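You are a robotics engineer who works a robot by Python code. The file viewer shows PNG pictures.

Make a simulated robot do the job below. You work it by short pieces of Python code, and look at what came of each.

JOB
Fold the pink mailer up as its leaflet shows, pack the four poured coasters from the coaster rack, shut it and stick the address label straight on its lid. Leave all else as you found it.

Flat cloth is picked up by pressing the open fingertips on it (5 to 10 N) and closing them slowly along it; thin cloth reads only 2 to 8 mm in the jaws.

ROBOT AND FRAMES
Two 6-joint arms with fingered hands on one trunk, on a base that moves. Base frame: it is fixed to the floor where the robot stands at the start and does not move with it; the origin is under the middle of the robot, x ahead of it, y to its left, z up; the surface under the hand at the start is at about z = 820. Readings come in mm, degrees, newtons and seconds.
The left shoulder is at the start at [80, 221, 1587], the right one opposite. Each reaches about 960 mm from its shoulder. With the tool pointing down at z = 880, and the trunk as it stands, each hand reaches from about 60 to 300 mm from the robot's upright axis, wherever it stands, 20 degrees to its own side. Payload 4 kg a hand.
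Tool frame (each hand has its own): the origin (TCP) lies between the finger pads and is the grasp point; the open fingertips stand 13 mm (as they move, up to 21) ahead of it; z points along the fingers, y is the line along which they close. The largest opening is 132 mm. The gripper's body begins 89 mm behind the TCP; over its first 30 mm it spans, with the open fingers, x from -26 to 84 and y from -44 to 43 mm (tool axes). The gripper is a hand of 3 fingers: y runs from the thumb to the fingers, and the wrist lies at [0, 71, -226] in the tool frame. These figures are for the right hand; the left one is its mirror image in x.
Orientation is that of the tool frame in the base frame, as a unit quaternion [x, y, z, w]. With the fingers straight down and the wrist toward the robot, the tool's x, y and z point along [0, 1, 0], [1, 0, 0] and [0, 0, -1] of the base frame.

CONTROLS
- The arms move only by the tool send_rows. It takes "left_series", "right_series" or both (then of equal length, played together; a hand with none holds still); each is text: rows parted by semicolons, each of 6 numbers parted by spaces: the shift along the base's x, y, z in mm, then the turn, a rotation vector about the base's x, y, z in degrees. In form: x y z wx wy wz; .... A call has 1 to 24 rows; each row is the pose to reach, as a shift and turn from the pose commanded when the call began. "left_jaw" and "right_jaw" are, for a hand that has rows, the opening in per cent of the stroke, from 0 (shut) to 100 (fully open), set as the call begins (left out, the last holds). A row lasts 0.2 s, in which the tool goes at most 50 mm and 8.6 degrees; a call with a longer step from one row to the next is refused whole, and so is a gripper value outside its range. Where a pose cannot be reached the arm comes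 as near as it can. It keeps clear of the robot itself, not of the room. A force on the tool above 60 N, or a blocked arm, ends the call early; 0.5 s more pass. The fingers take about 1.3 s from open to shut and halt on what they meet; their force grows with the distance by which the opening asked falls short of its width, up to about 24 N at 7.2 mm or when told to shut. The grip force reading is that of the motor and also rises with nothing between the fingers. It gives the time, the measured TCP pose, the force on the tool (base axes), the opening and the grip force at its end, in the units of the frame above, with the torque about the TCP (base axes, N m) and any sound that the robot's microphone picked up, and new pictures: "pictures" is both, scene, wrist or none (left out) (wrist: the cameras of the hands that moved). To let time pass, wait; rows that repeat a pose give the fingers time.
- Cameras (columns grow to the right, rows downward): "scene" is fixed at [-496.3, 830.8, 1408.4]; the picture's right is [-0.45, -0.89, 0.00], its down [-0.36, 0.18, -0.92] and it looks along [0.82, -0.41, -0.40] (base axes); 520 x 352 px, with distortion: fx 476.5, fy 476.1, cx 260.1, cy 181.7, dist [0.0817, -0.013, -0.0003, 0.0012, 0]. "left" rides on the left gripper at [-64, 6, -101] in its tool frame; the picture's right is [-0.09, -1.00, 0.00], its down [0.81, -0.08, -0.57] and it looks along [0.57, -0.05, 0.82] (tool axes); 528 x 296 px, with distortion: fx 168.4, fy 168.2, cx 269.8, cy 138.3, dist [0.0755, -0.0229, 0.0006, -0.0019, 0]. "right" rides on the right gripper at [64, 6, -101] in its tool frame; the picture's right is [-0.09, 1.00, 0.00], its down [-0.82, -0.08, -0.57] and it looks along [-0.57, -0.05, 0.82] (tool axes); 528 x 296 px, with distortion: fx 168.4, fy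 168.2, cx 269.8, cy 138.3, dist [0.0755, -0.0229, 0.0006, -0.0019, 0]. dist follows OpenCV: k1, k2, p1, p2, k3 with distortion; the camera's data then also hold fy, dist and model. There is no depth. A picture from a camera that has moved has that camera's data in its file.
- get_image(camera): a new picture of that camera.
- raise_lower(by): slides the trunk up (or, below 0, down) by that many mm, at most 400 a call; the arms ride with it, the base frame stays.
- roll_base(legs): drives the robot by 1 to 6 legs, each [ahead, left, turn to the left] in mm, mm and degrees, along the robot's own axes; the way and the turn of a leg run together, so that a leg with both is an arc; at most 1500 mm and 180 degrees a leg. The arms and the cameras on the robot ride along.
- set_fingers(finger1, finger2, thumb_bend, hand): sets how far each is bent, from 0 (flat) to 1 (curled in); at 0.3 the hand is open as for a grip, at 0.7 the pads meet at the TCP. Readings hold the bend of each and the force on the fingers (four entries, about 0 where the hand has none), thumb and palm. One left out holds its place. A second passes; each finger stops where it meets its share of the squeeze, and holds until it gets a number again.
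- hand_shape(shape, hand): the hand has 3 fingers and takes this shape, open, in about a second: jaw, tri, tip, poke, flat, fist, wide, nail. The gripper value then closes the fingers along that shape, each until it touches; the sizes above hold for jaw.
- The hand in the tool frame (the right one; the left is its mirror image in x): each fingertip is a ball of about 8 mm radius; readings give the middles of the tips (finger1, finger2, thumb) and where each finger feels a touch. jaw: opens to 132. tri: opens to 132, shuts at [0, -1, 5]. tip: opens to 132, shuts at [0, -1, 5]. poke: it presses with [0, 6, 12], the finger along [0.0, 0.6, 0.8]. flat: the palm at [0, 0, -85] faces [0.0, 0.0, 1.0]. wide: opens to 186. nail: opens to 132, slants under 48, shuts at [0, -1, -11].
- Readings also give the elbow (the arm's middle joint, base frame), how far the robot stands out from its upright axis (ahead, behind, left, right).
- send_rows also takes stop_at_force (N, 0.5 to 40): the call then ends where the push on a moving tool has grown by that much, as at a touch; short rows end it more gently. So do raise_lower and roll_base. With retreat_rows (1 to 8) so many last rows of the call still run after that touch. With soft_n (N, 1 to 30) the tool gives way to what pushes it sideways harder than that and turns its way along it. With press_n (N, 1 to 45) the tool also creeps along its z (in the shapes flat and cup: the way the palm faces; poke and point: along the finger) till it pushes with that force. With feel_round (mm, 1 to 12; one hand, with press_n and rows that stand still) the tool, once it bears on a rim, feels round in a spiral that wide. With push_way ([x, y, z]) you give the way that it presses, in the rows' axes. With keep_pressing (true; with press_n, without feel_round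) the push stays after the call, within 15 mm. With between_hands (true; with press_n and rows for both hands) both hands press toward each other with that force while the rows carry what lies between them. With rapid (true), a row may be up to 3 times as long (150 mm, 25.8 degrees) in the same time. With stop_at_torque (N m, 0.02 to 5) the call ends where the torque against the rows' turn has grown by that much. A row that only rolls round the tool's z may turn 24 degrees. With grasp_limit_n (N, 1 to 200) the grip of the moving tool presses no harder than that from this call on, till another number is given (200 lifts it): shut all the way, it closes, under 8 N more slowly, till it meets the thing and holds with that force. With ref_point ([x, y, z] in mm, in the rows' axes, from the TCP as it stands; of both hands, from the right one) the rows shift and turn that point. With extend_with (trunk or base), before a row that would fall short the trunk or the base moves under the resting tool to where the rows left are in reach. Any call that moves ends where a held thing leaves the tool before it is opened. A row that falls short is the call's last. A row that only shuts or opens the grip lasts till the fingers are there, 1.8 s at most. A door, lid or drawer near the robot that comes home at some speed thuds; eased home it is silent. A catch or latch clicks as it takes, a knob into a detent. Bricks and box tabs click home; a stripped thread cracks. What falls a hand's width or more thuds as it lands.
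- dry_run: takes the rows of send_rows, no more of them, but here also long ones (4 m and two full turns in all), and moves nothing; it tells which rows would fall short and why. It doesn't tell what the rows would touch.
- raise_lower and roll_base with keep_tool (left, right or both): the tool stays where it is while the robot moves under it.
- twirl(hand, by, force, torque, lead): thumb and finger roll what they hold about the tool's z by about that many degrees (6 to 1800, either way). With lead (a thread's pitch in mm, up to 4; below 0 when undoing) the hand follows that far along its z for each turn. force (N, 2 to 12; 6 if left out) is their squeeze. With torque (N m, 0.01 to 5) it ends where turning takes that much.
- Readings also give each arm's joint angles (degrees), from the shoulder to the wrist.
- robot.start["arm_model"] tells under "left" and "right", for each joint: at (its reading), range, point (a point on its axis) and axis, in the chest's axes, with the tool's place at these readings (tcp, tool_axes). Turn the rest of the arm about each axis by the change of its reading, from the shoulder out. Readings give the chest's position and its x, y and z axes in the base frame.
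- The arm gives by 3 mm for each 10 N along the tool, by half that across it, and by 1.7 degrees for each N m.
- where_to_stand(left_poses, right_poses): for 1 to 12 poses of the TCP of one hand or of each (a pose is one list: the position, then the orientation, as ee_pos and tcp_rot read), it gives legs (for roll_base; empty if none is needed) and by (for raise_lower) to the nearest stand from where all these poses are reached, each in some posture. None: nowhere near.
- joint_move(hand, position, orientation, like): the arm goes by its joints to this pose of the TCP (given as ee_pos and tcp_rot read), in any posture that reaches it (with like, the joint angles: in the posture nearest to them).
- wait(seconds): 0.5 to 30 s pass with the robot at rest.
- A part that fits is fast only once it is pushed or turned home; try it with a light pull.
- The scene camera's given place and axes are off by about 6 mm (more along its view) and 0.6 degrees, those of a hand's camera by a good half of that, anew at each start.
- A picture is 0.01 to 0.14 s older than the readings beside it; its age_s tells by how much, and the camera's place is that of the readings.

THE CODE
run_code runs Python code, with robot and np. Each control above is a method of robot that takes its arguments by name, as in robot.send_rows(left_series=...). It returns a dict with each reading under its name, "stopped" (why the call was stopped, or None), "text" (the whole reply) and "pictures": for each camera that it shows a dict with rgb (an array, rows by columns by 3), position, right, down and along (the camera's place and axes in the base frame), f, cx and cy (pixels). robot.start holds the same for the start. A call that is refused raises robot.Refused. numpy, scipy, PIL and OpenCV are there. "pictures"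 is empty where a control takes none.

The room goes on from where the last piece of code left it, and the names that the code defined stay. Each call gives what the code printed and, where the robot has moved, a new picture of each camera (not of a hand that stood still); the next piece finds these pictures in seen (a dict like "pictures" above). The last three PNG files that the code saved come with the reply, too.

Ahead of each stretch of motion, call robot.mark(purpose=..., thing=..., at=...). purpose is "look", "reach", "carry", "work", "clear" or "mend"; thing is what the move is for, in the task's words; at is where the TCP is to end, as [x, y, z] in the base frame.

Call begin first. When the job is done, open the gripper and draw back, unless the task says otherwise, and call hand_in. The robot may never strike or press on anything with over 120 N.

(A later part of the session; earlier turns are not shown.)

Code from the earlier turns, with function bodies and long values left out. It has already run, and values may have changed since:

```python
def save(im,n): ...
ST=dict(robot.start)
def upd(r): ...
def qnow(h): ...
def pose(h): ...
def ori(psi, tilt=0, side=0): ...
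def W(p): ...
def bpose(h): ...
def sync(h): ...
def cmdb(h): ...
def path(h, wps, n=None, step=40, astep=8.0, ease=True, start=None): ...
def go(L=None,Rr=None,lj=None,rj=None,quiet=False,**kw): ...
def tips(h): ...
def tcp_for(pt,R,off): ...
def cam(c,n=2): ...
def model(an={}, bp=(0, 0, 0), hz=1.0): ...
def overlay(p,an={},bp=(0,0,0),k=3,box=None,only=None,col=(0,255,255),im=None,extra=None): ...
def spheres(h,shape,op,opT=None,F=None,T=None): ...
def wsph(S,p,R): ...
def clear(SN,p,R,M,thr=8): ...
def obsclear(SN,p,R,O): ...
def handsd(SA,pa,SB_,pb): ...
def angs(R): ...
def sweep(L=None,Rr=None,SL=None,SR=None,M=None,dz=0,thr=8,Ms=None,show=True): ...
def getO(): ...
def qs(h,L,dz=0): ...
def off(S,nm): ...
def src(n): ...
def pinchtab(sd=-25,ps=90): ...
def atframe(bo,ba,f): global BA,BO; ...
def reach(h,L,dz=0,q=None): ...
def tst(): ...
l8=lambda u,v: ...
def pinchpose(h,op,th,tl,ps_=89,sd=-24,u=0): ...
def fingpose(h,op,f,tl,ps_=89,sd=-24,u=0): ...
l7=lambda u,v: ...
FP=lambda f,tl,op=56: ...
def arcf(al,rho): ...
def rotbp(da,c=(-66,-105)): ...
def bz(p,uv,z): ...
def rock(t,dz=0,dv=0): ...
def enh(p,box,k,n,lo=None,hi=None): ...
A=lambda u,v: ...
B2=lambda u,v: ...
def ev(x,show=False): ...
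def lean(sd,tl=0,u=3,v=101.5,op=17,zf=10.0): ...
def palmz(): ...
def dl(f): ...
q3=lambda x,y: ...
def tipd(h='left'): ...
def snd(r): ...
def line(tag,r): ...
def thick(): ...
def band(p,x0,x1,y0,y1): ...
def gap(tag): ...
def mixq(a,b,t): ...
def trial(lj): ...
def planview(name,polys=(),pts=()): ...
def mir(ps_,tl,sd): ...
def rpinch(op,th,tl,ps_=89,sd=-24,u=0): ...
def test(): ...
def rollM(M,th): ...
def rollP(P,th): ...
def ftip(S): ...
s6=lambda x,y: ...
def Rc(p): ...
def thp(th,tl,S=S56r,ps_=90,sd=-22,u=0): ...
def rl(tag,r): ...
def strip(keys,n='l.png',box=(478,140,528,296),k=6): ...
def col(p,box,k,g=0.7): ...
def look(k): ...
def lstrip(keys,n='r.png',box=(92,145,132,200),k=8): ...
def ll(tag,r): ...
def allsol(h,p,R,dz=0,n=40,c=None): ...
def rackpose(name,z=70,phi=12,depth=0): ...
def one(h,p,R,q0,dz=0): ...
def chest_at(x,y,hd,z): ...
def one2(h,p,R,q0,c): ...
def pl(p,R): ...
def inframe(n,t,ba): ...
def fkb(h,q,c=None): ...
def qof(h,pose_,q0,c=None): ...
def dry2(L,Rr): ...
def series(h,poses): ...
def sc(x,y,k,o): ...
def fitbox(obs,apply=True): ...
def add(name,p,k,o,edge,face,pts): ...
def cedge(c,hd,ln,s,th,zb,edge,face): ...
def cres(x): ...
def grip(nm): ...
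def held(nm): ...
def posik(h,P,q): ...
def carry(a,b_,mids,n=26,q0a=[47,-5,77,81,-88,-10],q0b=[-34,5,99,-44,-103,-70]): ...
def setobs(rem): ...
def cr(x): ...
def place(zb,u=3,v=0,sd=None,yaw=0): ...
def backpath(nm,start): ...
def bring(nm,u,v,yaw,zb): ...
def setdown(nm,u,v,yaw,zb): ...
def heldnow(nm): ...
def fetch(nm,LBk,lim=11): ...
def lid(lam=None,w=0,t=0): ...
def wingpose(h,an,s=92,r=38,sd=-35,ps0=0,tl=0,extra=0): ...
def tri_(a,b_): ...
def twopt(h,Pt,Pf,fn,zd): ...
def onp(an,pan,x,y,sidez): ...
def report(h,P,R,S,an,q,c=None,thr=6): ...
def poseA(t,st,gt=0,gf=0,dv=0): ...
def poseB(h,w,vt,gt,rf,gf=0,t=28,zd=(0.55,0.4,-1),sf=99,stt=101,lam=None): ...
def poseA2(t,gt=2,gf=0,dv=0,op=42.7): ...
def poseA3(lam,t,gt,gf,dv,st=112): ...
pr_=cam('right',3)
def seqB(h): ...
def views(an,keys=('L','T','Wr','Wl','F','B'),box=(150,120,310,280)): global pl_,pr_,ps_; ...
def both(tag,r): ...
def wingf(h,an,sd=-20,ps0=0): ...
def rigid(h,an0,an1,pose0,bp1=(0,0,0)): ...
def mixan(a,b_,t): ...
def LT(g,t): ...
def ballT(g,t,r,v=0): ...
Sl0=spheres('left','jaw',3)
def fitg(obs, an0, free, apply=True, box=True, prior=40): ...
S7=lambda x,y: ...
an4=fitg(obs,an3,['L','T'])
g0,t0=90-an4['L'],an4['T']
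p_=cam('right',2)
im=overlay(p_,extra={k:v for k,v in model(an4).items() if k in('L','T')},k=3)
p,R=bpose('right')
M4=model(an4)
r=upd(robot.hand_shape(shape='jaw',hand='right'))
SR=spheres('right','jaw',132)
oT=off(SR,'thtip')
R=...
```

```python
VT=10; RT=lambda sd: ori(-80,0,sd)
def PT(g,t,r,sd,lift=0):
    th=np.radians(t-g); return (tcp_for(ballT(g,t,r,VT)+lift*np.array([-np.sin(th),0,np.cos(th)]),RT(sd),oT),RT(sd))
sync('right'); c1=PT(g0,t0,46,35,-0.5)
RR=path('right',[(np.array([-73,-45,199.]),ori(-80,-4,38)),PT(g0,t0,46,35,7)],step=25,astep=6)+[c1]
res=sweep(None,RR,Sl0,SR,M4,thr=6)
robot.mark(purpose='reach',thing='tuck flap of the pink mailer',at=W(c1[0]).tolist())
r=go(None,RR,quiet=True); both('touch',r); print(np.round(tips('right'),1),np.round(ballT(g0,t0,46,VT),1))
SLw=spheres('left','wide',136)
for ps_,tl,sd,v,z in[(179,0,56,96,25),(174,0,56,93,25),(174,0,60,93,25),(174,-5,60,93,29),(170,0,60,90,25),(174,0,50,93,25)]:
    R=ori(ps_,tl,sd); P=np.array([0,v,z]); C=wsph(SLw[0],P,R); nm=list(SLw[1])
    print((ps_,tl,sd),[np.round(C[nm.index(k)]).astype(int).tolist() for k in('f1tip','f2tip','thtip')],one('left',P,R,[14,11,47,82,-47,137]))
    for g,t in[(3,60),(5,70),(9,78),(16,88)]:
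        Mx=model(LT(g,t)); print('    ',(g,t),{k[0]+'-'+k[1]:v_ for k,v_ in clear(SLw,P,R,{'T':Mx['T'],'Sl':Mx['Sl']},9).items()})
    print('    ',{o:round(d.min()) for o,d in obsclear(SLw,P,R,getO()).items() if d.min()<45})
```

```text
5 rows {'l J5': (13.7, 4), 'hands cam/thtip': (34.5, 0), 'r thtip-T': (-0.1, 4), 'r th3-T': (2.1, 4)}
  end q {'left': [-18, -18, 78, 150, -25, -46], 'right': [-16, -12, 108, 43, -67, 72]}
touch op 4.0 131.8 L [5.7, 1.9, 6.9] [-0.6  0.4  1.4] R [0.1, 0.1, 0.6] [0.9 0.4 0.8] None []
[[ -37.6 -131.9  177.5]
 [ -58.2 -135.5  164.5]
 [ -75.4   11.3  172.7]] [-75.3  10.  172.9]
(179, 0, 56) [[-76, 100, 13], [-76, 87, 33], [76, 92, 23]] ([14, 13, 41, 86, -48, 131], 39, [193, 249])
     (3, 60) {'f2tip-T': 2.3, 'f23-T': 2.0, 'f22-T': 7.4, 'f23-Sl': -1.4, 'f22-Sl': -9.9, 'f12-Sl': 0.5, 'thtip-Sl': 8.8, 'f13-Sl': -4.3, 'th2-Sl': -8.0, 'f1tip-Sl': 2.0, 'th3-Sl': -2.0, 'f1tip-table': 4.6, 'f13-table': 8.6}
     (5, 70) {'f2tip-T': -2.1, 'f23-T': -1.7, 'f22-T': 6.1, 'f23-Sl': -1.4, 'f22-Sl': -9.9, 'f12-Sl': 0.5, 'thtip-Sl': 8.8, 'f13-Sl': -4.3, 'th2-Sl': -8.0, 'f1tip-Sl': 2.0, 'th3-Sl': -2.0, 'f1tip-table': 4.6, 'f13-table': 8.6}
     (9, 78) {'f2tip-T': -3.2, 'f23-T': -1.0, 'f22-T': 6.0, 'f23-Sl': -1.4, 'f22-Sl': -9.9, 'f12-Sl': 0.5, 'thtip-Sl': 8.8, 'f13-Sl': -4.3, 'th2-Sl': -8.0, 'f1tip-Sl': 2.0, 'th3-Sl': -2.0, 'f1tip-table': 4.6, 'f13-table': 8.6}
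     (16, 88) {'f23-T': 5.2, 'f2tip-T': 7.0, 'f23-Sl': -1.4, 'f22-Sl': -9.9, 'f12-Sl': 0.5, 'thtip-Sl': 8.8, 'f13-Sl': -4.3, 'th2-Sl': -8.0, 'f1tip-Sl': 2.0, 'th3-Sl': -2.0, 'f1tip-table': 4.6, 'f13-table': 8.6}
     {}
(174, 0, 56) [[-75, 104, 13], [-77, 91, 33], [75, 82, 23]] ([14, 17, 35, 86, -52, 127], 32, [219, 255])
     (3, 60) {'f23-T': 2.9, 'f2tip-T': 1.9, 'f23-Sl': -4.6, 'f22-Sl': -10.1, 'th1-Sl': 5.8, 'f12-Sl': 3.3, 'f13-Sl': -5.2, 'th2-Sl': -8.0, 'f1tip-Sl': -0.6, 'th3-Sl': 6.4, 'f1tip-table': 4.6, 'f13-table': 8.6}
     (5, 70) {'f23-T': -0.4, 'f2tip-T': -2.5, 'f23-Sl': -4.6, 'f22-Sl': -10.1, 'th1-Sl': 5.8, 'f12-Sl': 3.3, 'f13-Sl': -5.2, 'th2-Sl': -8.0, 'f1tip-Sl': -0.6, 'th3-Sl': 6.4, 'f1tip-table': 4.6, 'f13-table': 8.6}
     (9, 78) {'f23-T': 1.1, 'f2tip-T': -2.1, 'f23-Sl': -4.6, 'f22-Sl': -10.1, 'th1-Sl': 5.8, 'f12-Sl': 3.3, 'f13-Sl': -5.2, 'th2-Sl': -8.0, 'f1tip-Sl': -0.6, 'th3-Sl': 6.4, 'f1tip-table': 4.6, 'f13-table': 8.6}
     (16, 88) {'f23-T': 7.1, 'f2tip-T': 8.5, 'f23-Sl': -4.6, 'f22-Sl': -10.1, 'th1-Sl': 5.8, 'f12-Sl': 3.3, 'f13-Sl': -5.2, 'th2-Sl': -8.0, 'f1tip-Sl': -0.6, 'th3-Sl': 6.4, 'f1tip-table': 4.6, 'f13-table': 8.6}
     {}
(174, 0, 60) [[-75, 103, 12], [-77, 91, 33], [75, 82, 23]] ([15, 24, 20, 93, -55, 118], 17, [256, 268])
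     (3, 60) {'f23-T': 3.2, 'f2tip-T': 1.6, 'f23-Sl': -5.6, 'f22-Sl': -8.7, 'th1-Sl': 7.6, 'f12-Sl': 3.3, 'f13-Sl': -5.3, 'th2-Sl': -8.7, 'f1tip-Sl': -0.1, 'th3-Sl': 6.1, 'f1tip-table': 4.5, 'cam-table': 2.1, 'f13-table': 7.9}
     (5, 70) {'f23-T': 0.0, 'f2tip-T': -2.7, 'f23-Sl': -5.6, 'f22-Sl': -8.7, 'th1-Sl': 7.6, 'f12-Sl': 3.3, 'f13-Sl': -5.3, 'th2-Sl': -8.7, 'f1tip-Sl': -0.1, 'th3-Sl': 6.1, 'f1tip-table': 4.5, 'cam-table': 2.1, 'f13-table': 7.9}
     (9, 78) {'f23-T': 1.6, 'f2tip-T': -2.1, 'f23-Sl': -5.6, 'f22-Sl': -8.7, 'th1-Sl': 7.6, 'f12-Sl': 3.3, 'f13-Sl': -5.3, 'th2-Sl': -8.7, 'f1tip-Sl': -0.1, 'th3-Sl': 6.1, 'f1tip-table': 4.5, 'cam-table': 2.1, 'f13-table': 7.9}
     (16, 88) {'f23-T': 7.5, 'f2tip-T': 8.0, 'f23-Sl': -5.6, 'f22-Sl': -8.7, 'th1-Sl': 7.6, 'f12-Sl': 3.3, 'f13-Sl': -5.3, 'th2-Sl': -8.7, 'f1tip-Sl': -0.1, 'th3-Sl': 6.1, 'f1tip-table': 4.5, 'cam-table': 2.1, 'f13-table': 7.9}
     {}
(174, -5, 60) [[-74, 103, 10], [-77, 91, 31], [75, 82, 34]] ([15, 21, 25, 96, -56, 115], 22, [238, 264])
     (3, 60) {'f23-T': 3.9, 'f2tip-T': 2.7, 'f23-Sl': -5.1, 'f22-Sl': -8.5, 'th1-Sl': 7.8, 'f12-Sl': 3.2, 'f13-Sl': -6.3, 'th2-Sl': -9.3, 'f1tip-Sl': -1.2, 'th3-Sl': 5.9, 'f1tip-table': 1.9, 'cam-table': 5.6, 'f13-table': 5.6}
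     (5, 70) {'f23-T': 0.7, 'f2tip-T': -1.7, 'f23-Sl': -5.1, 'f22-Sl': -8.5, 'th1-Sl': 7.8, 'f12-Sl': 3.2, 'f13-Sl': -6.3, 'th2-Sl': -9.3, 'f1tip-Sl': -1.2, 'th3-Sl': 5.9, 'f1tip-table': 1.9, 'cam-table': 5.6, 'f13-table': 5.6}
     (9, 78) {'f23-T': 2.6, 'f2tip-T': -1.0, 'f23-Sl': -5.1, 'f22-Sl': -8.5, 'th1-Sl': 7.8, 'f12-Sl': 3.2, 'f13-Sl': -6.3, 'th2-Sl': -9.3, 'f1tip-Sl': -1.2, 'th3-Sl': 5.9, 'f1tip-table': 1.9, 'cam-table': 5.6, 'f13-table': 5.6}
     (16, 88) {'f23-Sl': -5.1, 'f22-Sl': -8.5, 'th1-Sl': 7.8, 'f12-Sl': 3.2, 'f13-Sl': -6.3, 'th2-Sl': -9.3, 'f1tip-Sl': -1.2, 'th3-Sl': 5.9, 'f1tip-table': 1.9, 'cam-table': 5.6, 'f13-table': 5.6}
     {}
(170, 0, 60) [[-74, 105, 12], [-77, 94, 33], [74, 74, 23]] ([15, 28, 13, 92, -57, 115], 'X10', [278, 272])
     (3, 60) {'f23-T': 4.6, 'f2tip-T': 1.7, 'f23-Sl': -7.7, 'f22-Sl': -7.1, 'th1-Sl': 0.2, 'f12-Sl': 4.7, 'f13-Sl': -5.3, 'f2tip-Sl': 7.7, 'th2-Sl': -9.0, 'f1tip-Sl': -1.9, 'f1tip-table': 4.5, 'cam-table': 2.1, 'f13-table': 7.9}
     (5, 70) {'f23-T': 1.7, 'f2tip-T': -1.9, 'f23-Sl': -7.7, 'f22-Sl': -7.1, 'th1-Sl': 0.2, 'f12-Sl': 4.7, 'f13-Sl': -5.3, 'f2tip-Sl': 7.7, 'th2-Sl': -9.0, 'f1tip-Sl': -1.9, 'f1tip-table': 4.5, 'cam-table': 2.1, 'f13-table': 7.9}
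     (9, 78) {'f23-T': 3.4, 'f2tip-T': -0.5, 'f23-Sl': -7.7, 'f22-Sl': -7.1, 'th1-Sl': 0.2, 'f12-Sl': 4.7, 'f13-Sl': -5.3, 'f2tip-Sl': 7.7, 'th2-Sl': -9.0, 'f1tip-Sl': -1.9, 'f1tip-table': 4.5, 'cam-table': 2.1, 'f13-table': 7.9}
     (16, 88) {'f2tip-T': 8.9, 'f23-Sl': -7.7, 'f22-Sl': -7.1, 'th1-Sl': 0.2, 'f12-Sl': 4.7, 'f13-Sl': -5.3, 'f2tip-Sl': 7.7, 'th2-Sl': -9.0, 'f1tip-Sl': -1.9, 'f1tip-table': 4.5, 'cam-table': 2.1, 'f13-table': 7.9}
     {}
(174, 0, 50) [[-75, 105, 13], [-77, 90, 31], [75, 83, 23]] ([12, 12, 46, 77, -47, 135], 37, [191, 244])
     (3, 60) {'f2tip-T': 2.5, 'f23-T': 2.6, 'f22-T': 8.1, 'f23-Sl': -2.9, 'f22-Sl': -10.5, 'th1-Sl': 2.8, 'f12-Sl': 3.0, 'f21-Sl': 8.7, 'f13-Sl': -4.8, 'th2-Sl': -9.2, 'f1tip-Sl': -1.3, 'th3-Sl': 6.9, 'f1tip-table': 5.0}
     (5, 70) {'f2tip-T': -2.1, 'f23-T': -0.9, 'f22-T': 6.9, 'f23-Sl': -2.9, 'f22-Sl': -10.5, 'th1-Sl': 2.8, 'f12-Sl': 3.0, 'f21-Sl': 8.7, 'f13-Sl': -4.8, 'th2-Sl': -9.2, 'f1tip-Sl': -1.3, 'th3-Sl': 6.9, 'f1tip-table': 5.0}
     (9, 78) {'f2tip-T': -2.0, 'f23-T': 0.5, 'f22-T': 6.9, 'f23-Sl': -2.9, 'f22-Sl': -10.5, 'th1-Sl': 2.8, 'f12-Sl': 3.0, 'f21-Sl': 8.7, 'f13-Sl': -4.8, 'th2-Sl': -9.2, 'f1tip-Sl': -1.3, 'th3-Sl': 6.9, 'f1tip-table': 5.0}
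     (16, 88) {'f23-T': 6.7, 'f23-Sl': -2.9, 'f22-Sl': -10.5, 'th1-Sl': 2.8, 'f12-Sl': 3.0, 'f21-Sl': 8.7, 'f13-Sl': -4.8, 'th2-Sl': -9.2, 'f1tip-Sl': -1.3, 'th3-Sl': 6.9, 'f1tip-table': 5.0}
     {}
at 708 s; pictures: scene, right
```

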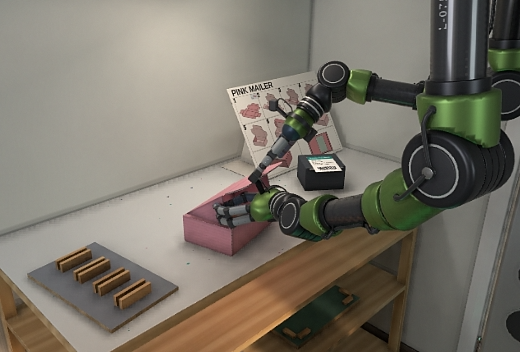

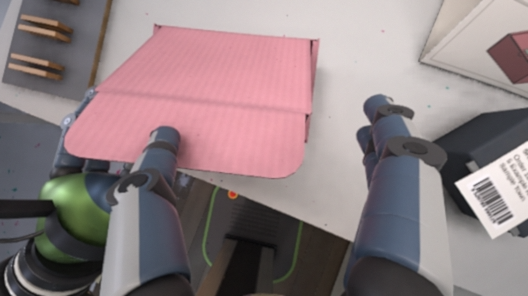

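```python
SLo=spheres('left','jaw',132); oTl=off(SLo,'thtip'); Sl26=spheres('left','jaw',28)
HB=np.array([69.8,32,77.0])
for ps_,tl,sd in[(125,0,-18),(120,5,-20),(115,5,-25),(130,5,-10),(110,5,-25),(120,10,-10),(135,0,-15)]:
    R=ori(ps_,tl,sd); print((ps_,tl,sd),np.round(R[:,2],2),end=''); report('left',tcp_for(HB,R,oTl),R,SLo,LT(33,110),[0,0,80,-60,40,0],thr=14); report('left',tcp_for(HB,R,oTl),R,SLo,LT(33,110),[0,0,80,100,-40,-60],thr=0)
    print('      ',allsol('left',tcp_for(HB,R,oTl),R,n=12))
```

```text
(125, 0, -18) [ 0.25  0.18 -0.95]    [26, 92, 81] [0.25, 0.18, -0.95] [-13, 2, 83, -163, 44, -52] 1 [123, 209] {'thtip-B': 0.1, 'th3-B': 4.7, 'thtip-L': -0.2, 'f21-L': 5.6, 'th2-L': 8.1, 'th3-L': 2.7, 'f21-T': 10.7, 'f21-Wl': 5.6} {}
    [26, 92, 81] [0.25, 0.18, -0.95] [-13, 2, 83, 17, -44, 128] 44 [123, 209] {'thtip-L': -0.2} {}
       [([-13, 2, 83, -163, 44, -52], 1, [123, 209, -373]), ([-13, 2, 83, 17, -44, 128], 44, [123, 209, -373])]
(120, 5, -20) [ 0.26  0.24 -0.94]    [32, 95, 87] [0.26, 0.24, -0.94] [-13, 3, 83, -165, 49, -56] -1 [133, 206] {'thtip-B': 0.1, 'th3-B': 4.8, 'thtip-L': -0.2, 'th3-L': 2.9, 'th2-L': 8.4} {}
    [32, 95, 87] [0.26, 0.24, -0.94] [-13, 3, 83, 15, -49, 124] 48 [133, 206] {'thtip-L': -0.2} {}
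       [([-13, 3, 83, -165, 49, -56], -1, [133, 206, -371]), ([-13, 3, 83, 15, -49, 124], 48, [133, 206, -371])]
(115, 5, -25) [ 0.35  0.25 -0.9 ]    [37, 98, 87] [0.35, 0.25, -0.9] [-13, 2, 83, -163, 46, -65] 0 [124, 209] {'thtip-B': 0.1, 'th3-B': 4.6, 'thtip-L': -0.2, 'th3-L': 2.4, 'th2-L': 7.2} {}
    [37, 98, 87] [0.35, 0.25, -0.9] [-13, 2, 83, 17, -46, 115] 56 [124, 209] {'thtip-L': -0.2} {}
       [([-13, 2, 83, 17, -46, 115], 56, [124, 209, -373]), ([-13, 2, 83, -163, 46, -65], 0, [124, 209, -373])]
(130, 5, -10) [ 0.08  0.18 -0.98]    [22, 88, 87] [0.08, 0.18, -0.98] [-12, 6, 81, -165, 54, -42] -1 [151, 203] {'thtip-B': 0.1, 'th3-B': 5.1, 'f22-L': 10.1, 'thtip-L': -0.2, 'f21-L': 7.3, 'th2-L': 10.5, 'th3-L': 3.5, 'f21-T': 12.9, 'f22-Wl': 10.1, 'f21-Wl': 7.3} {}
    [22, 88, 87] [0.08, 0.18, -0.98] [-12, 6, 81, 15, -54, 138] 34 [151, 203] {'thtip-L': -0.2} {}
       [([-12, 6, 81, -165, 54, -42], -1, [151, 203, -368]), ([-12, 6, 81, 15, -54, 138], 34, [151, 203, -368])]
(110, 5, -25) [ 0.37  0.22 -0.9 ]    [43, 100, 87] [0.37, 0.22, -0.9] [-11, 2, 83, -158, 48, -74] 6 [127, 210] {'thtip-B': 0.1, 'th3-B': 4.6, 'thtip-L': -0.2, 'th3-L': 2.5, 'th2-L': 7.2} {}
    [43, 100, 87] [0.37, 0.22, -0.9] [-11, 2, 83, 22, -48, 106] 64 [127, 210] {'thtip-L': -0.2} {}
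       [([-11, 2, 83, 22, -48, 106], 64, [127, 210, -372]), ([-11, 2, 83, -158, 48, -74], 6, [127, 210, -372])]
(120, 10, -10) [ 0.06  0.23 -0.97]    [33, 94, 94] [0.06, 0.23, -0.97] [-11, 10, 78, -163, 61, -53] 0 [174, 200] {'thtip-B': 0.1, 'th3-B': 5.3, 'thtip-L': -0.2, 'th3-L': 3.8, 'th2-L': 11.2} {}
    [33, 94, 94] [0.06, 0.23, -0.97] [-11, 10, 78, 17, -61, 127] 44 [174, 200] {'thtip-L': -0.2} {}
       [([-11, 10, 78, -163, 61, -53], 0, [174, 200, -363]), ([-11, 10, 78, 17, -61, 127], 44, [174, 200, -362])]
(135, 0, -15) [ 0.18  0.18 -0.97]    [17, 84, 81] [0.18, 0.18, -0.97] [-15, 2, 83, -172, 44, -34] -8 [124, 207] {'thtip-B': 0.1, 'th3-B': 4.8, 'f22-L': 9.4, 'thtip-L': -0.2, 'f21-L': -8.7, 'th2-L': 8.7, 'th3-L': 2.9, 'f11-L': 11.6, 'f22-T': 6.8, 'f21-T': -5.6, 'f22-Wl': 2.2, 'f21-Wl': -8.6, 'f11-Wl': 11.6, 'f23-Sl': 10.7, 'f2tip-Sl': 11.4, 'f23-Pl': 10.7, 'f2tip-Pl': 11.4} {}
    [17, 84, 81] [0.18, 0.18, -0.97] [-15, 2, 83, 188, 44, -34] -23 [124, 207] {'thtip-L': -0.2, 'f21-L': -8.7, 'f21-T': -5.6, 'f21-Wl': -8.6} {}
       [([-15, 2, 83, -172, 44, -34], -8, [124, 207, -373]), ([-15, 2, 83, 8, -44, 146], 26, [124, 207, -373])]
at 708 s; pictures: none, as the robot has not moved
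```

```python
sync('left'); pL0,RL0=cmdb('left'); RH=ori(112,0,-20); PH=tcp_for(HB,RH,oTl); print(np.round(pL0),angs(RL0),np.round(PH))
l1=(pL0-RL0[:,2]*48+[0,3,-2],ori(93,-8,-70))
l2=(np.array([-88,172,122.]),ori(92,-6,-60))
LA=path('left',[l1,l2],step=28,astep=6)
print(qs('left',LA)); sweep(LA,None,Sl26,SR,M4,thr=8)
l3=(np.array([-30,175,140.]),ori(100,-3,-42))
l4=(PH+[0,0,22],RH)
LB=path('left',[l3,l4],n=11,start=l2)
ss=np.linspace(0,1,12)[1:]; gam=[g0+(5-g0)*s for s in ss]
RB=[PT(g,t0+2,46-8*np.radians(g0-g),35,-0.5) for g in gam]
print(qs('left',LA+LB)[len(LA):])
ops=[min(132,28+i*22) for i in range(1,12)]
sweep(LA+LB,[cmdb('right')]*len(LA)+RB,[Sl26]*len(LA)+[spheres('left','jaw',o) for o in ops],SR,Ms=[M4]*len(LA)+[model(LT(g,t0+2)) for g in gam],thr=10)
print(dry2(LA+LB,[cmdb('right')]*len(LA)+RB))
```

```text
[-34.  94. 109.] [97, -9, -72] [ 41. 100.  81.]
[[-18, -22, 83, 142, -25, -38], [-17, -26, 88, 132, -25, -29], [-7, -28, 91, 110, -31, -9], [3, -29, 94, 95, -40, 4], [13, -29, 97, 84, -49, 11]]
5 rows {'hands th1/thtip': (35.3, 0)}
  end q {'left': [13, -29, 97, 84, -49, 11], 'right': [-16, -12, 108, 43, -67, 72]}
[[11, -28, 99, 78, -47, 22], [9, -26, 101, 70, -45, 33], [8, -24, 103, 63, -46, 44], [6, -22, 104, 56, -47, 55], [5, -19, 104, 49, -49, 64], [1, -16, 102, 44, -48, 73], [-1, -13, 100, 40, -49, 82], [-4, -9, 97, 36, -49, 89], [-5, -6, 94, 33, -50, 96], [-7, -2, 90, 30, -52, 102], [-8, 2, 86, 28, -53, 107]]
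16 rows {'r thtip-T': (-0.1, 0), 'r th3-T': (2.1, 0), 'r th2-T': (6.2, 0), 'hands th1/thtip': (35.3, 0)}
  end q {'left': [-8, 2, 86, 28, -53, 107], 'right': [-18, -15, 96, 48, -56, 61]}
['every row is in reach']
at 708 s; pictures: scene
```

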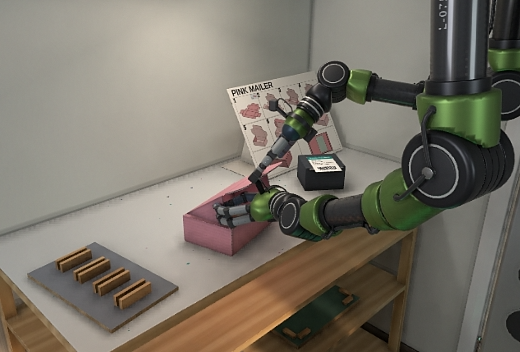

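```python
robot.mark(purpose='clear',thing='left lid wing of the pink mailer',at=W(l2[0]).tolist())
r=go([cmdb('left')],None,lj=20,quiet=True); both('open',r); sync('left')
if ST['left_opening']>20:
    r=go(path('left',[l1,l2],step=28,astep=6),None,quiet=True); both('out',r)
    views(an4)
```

```text
open op 27.0 130.7 L [0.0, 0.0, 0.0] [0.6 0.4 0.3] R [0.0, 0.0, 0.5] [-0.3  0.5  0.4] None []
out op 26.9 129.6 L [0.0, 0.0, 0.1] [0. 0. 0.] R [0.0, 0.1, 0.4] [-0.6  0.7 -0.4] None []
at 711 s; pictures: scene, left, r.png, l.png, s.png
```

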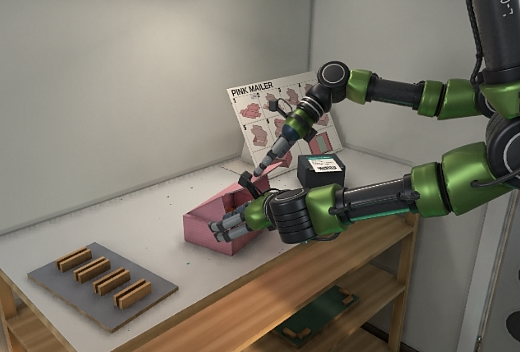

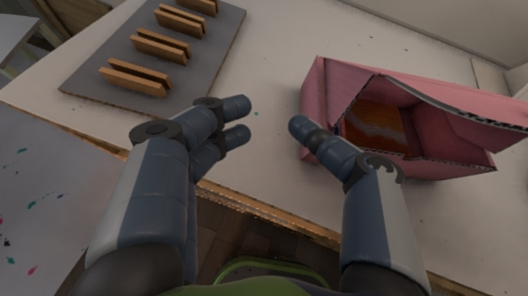

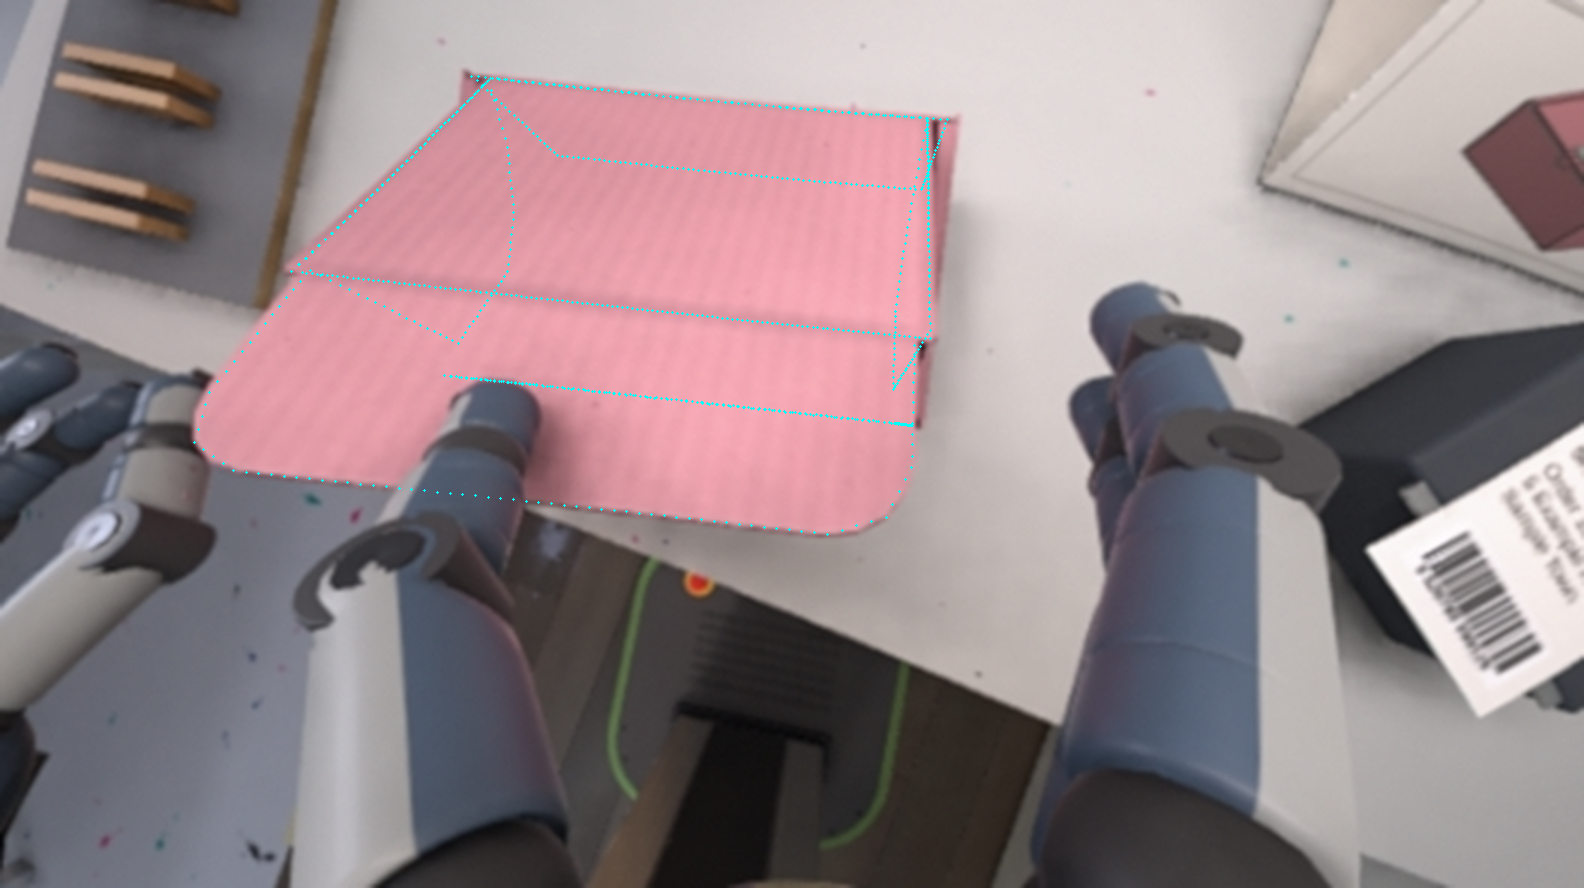

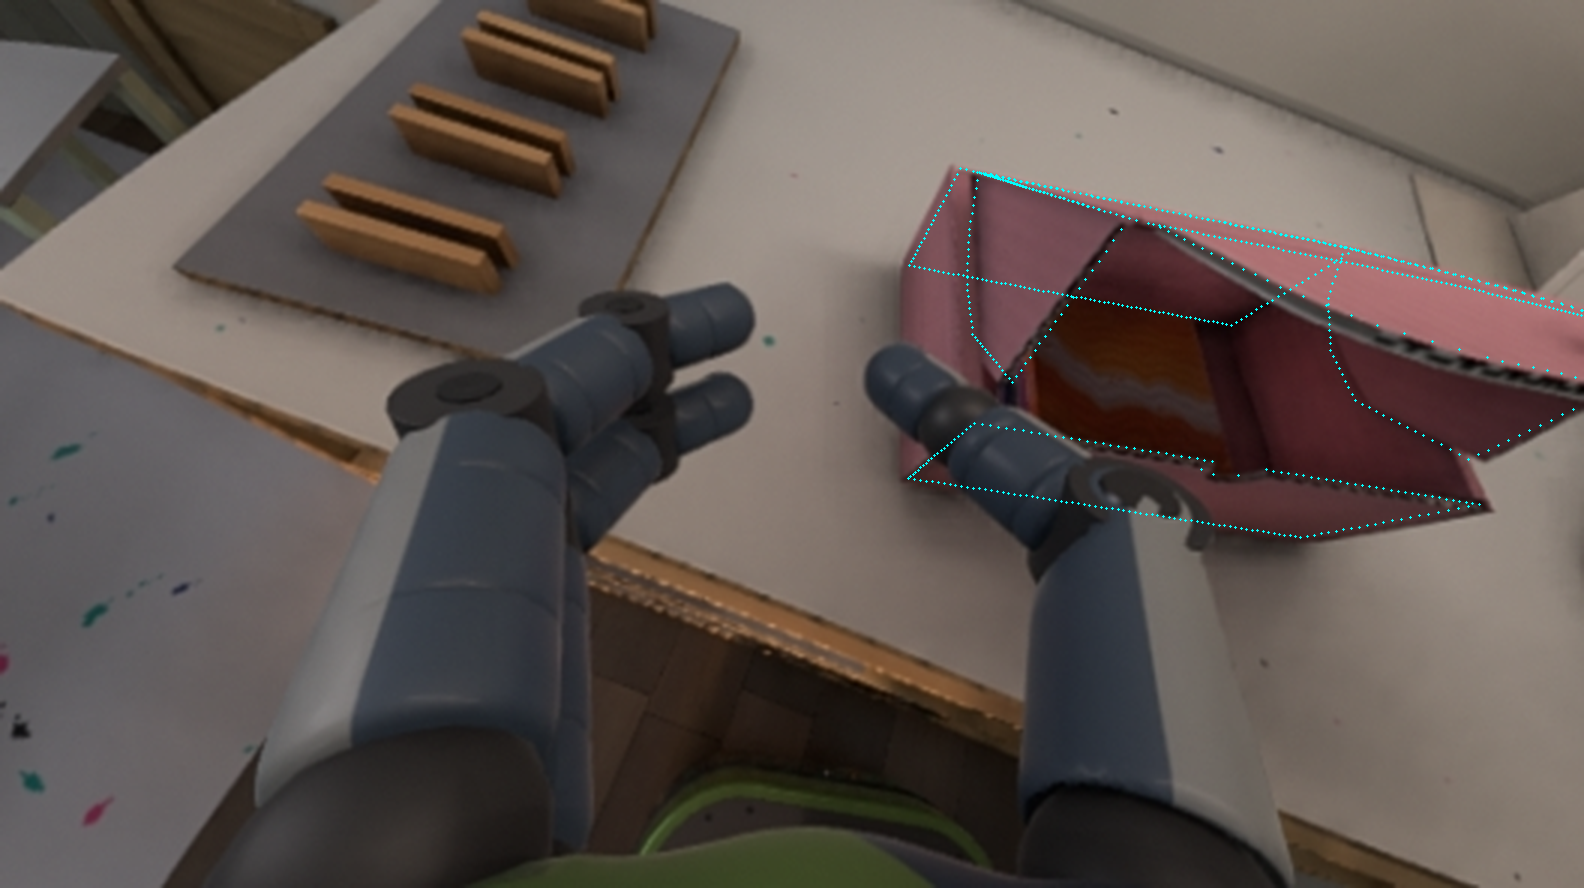

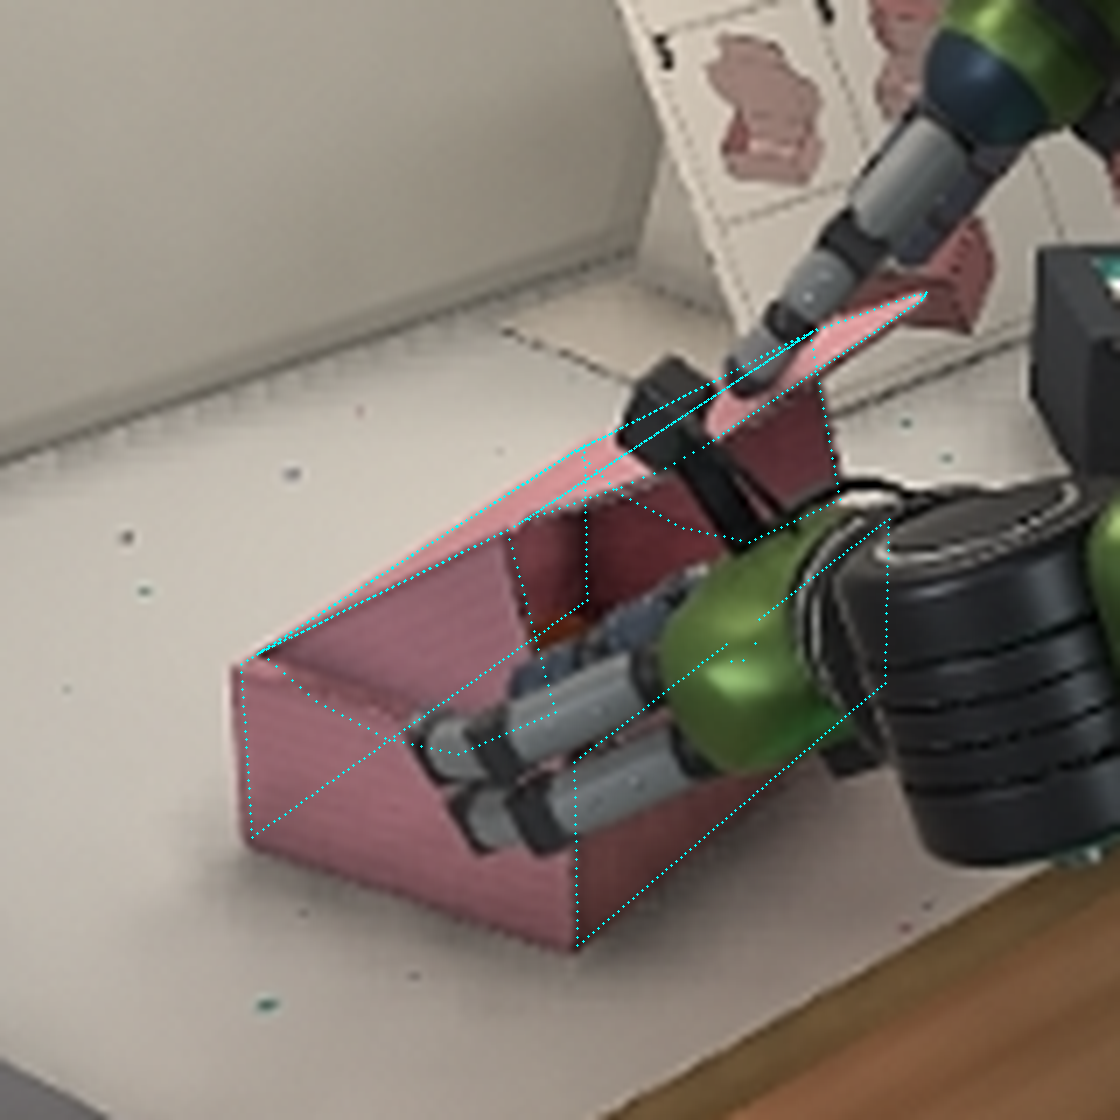

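```python
pLab1=pr_
robot.mark(purpose='work',thing='lid and tuck flap of the pink mailer (lower the lid, left thumb to the hinge)',at=W(RB[-1][0]).tolist())
LB=path('left',[l3,l4],n=11)
r=go(LB,RB,lj=100,quiet=True); both('down',r)
an5=LT(5,t0+2); views(an5); print(np.round(tips('right')[2],1),np.round(tips('left')[2],1))
```

```text
down op 131.9 131.2 L [0.0, 0.1, 0.0] [ 0.1 -0.3  0.4] R [0.0, 0.0, 1.3] [1.  0.3 1.1] None []
[-106.2    9.    87.5] [ 70.   31.5 100. ]
at 714 s; pictures: scene, right, left, r.png, l.png, s.png
```

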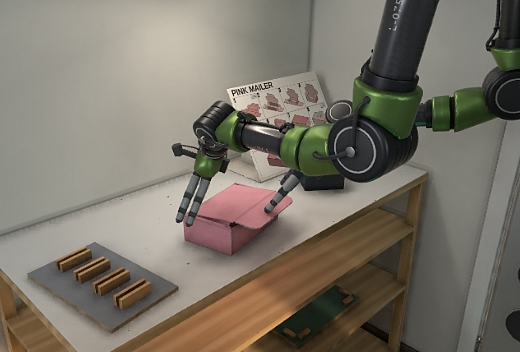

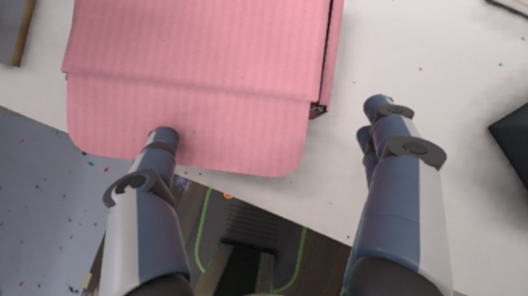

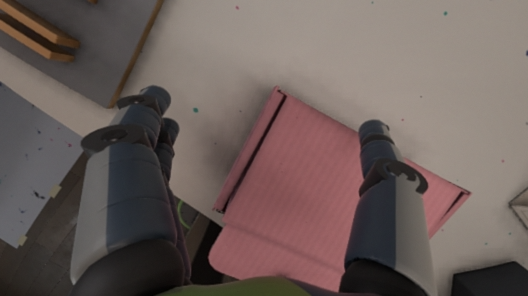

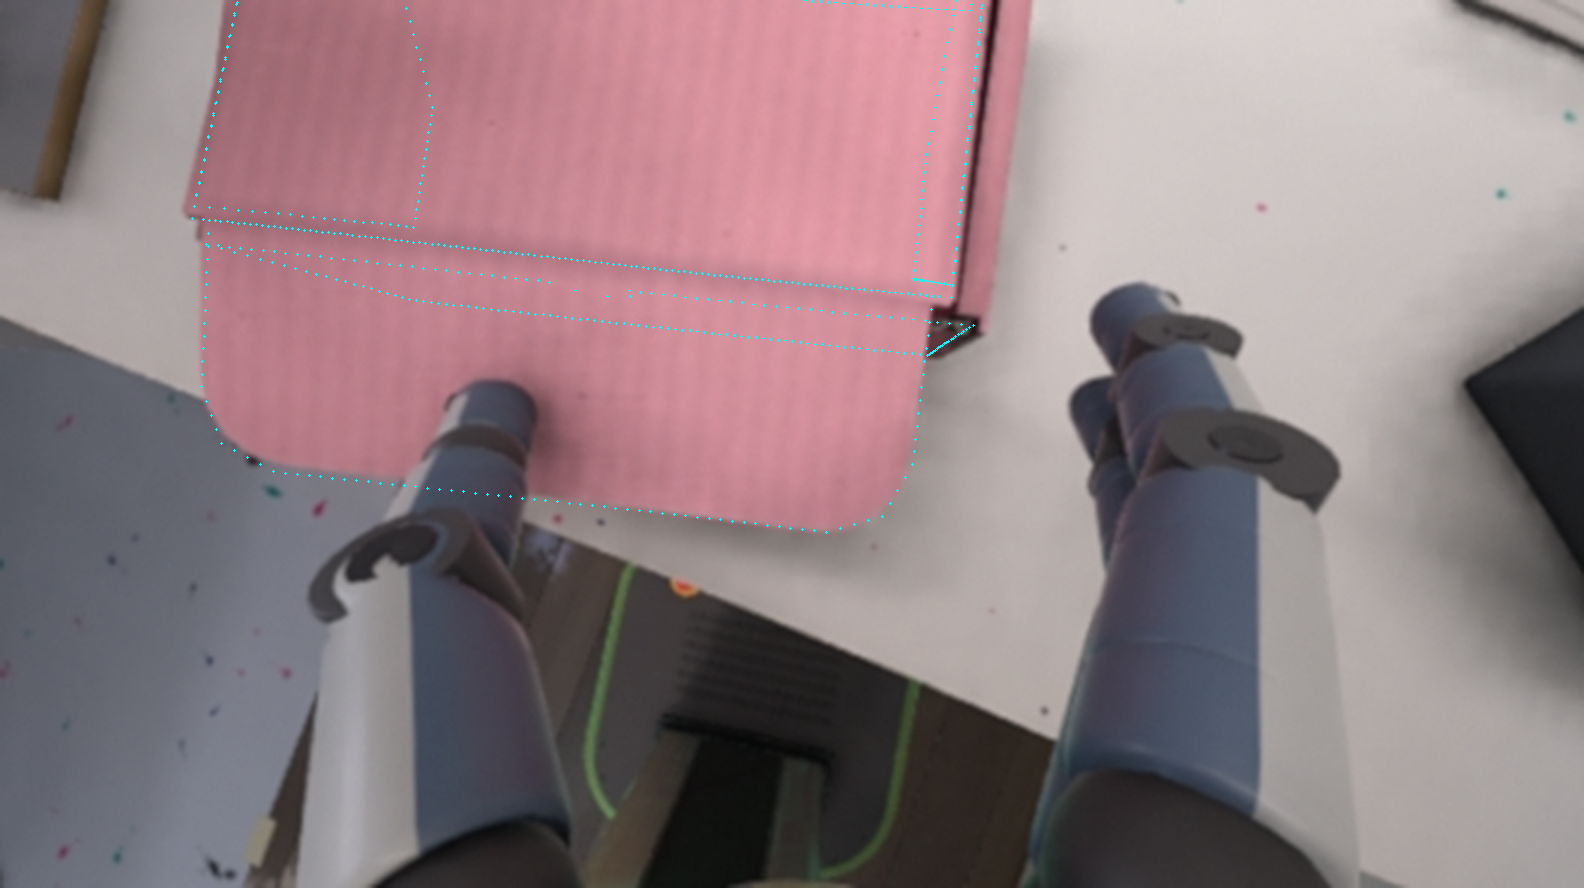

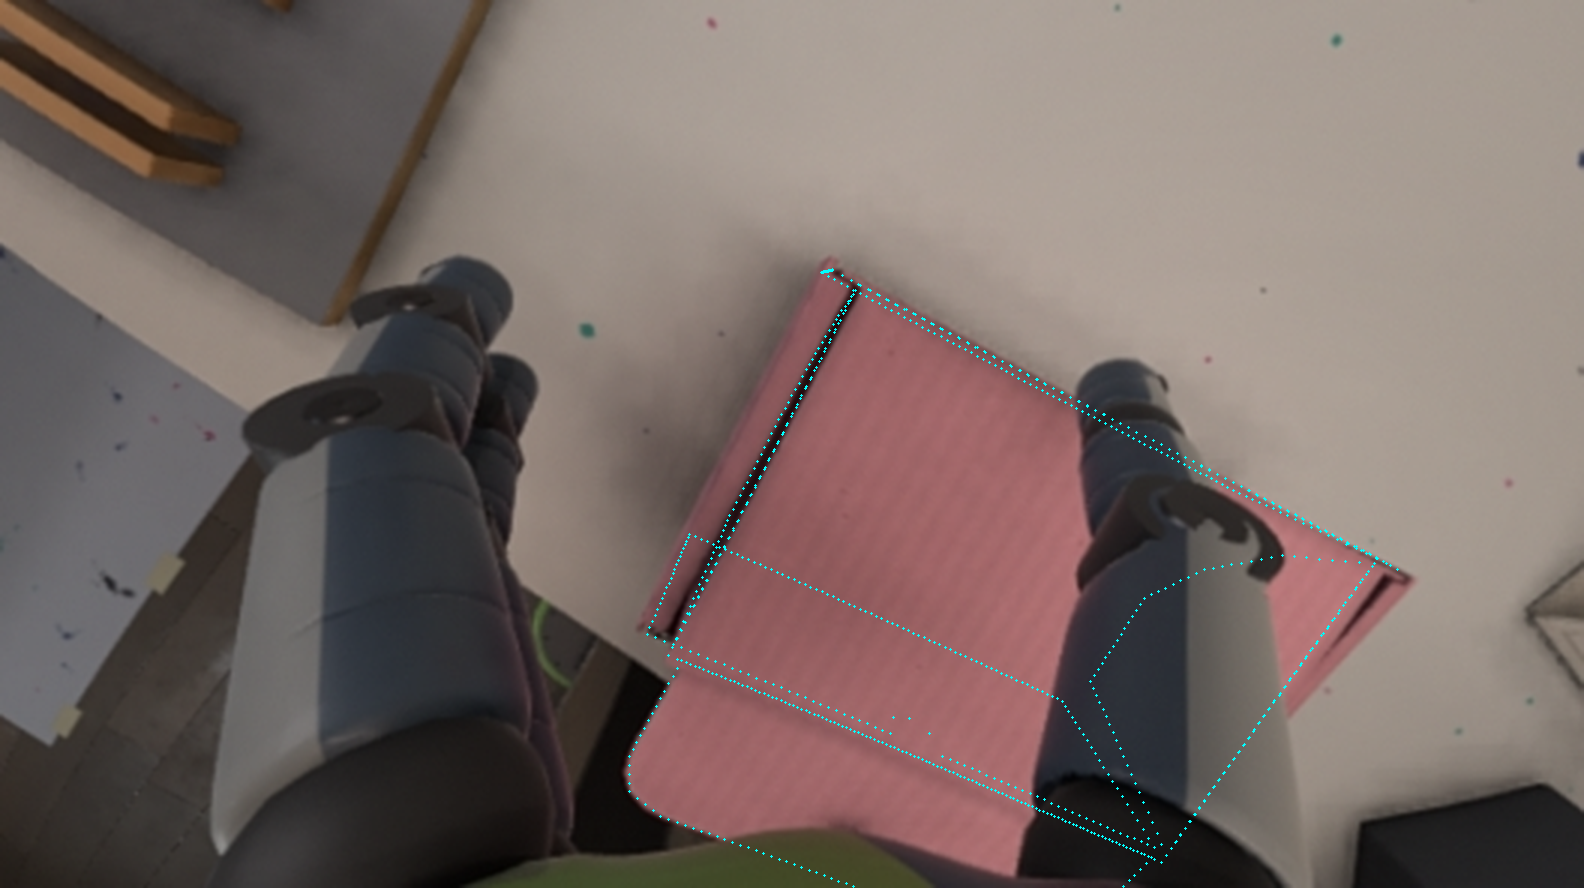

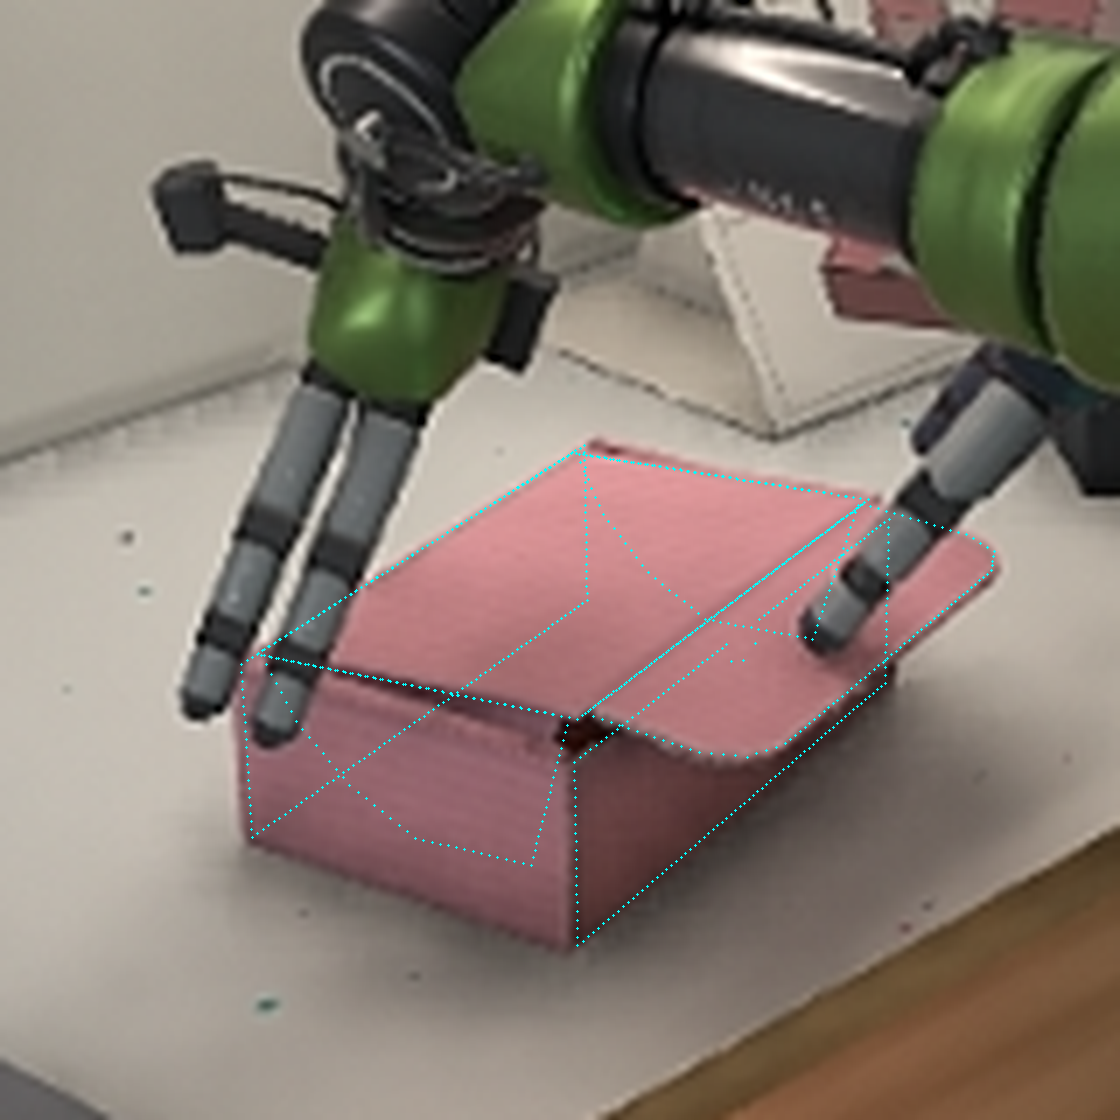

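```python
HB=np.array([68.3,31.5,77.0]); dL=tips('left')[2]-tcp_for(np.zeros(3),RH,-oTl)-cmdb('left')[0]; print('err',np.round(dL,1))
PH=tcp_for(HB-dL,RH,oTl)
robot.mark(purpose='work',thing='pink mailer (hold it down at the hinge)',at=W(PH).tolist())
r=go([(PH+[0,0,9],RH),(PH+[0,0,2],RH)],None,quiet=True); both('near',r)
r=go([cmdb('left')]*5,None,quiet=True,press_n=15,push_way=[0,0,-1],keep_pressing=True); both('press',r)
print(np.round(tips('left'),1),ST.get('left_touch'),ST['left_fingertips']); print([l for l in r['text'].split('\n') if ':' not in l or 'press' in l])
views(an5)
```

```text
err [ 0.2 -0.5  1. ]
near op 131.9 131.7 L [0.1, 0.0, 0.1] [-0.3  0.2  0.5] R [0.0, 0.0, 1.3] [0.3 0.3 1.6] None []
press op 131.9 131.7 L [0.0, 0.0, 8.0] [ 5.5 -0.3  8.5] R [0.0, 0.0, 1.0] [0.  1.2 1. ] None []
[[ 26.6 171.6  67.8]
 [  5.4 162.7  59.3]
 [ 73.8  27.8  69.4]] [None, None, [6.5, -72.4, 0.8]] [[-12.3, 73.7, 5.6], [12.3, 73.9, 5.6], [-0.1, -77.2, 3.1]]
['left_still pressing with: 15']
at 716 s; pictures: scene, left, r.png, l.png, s.png
```

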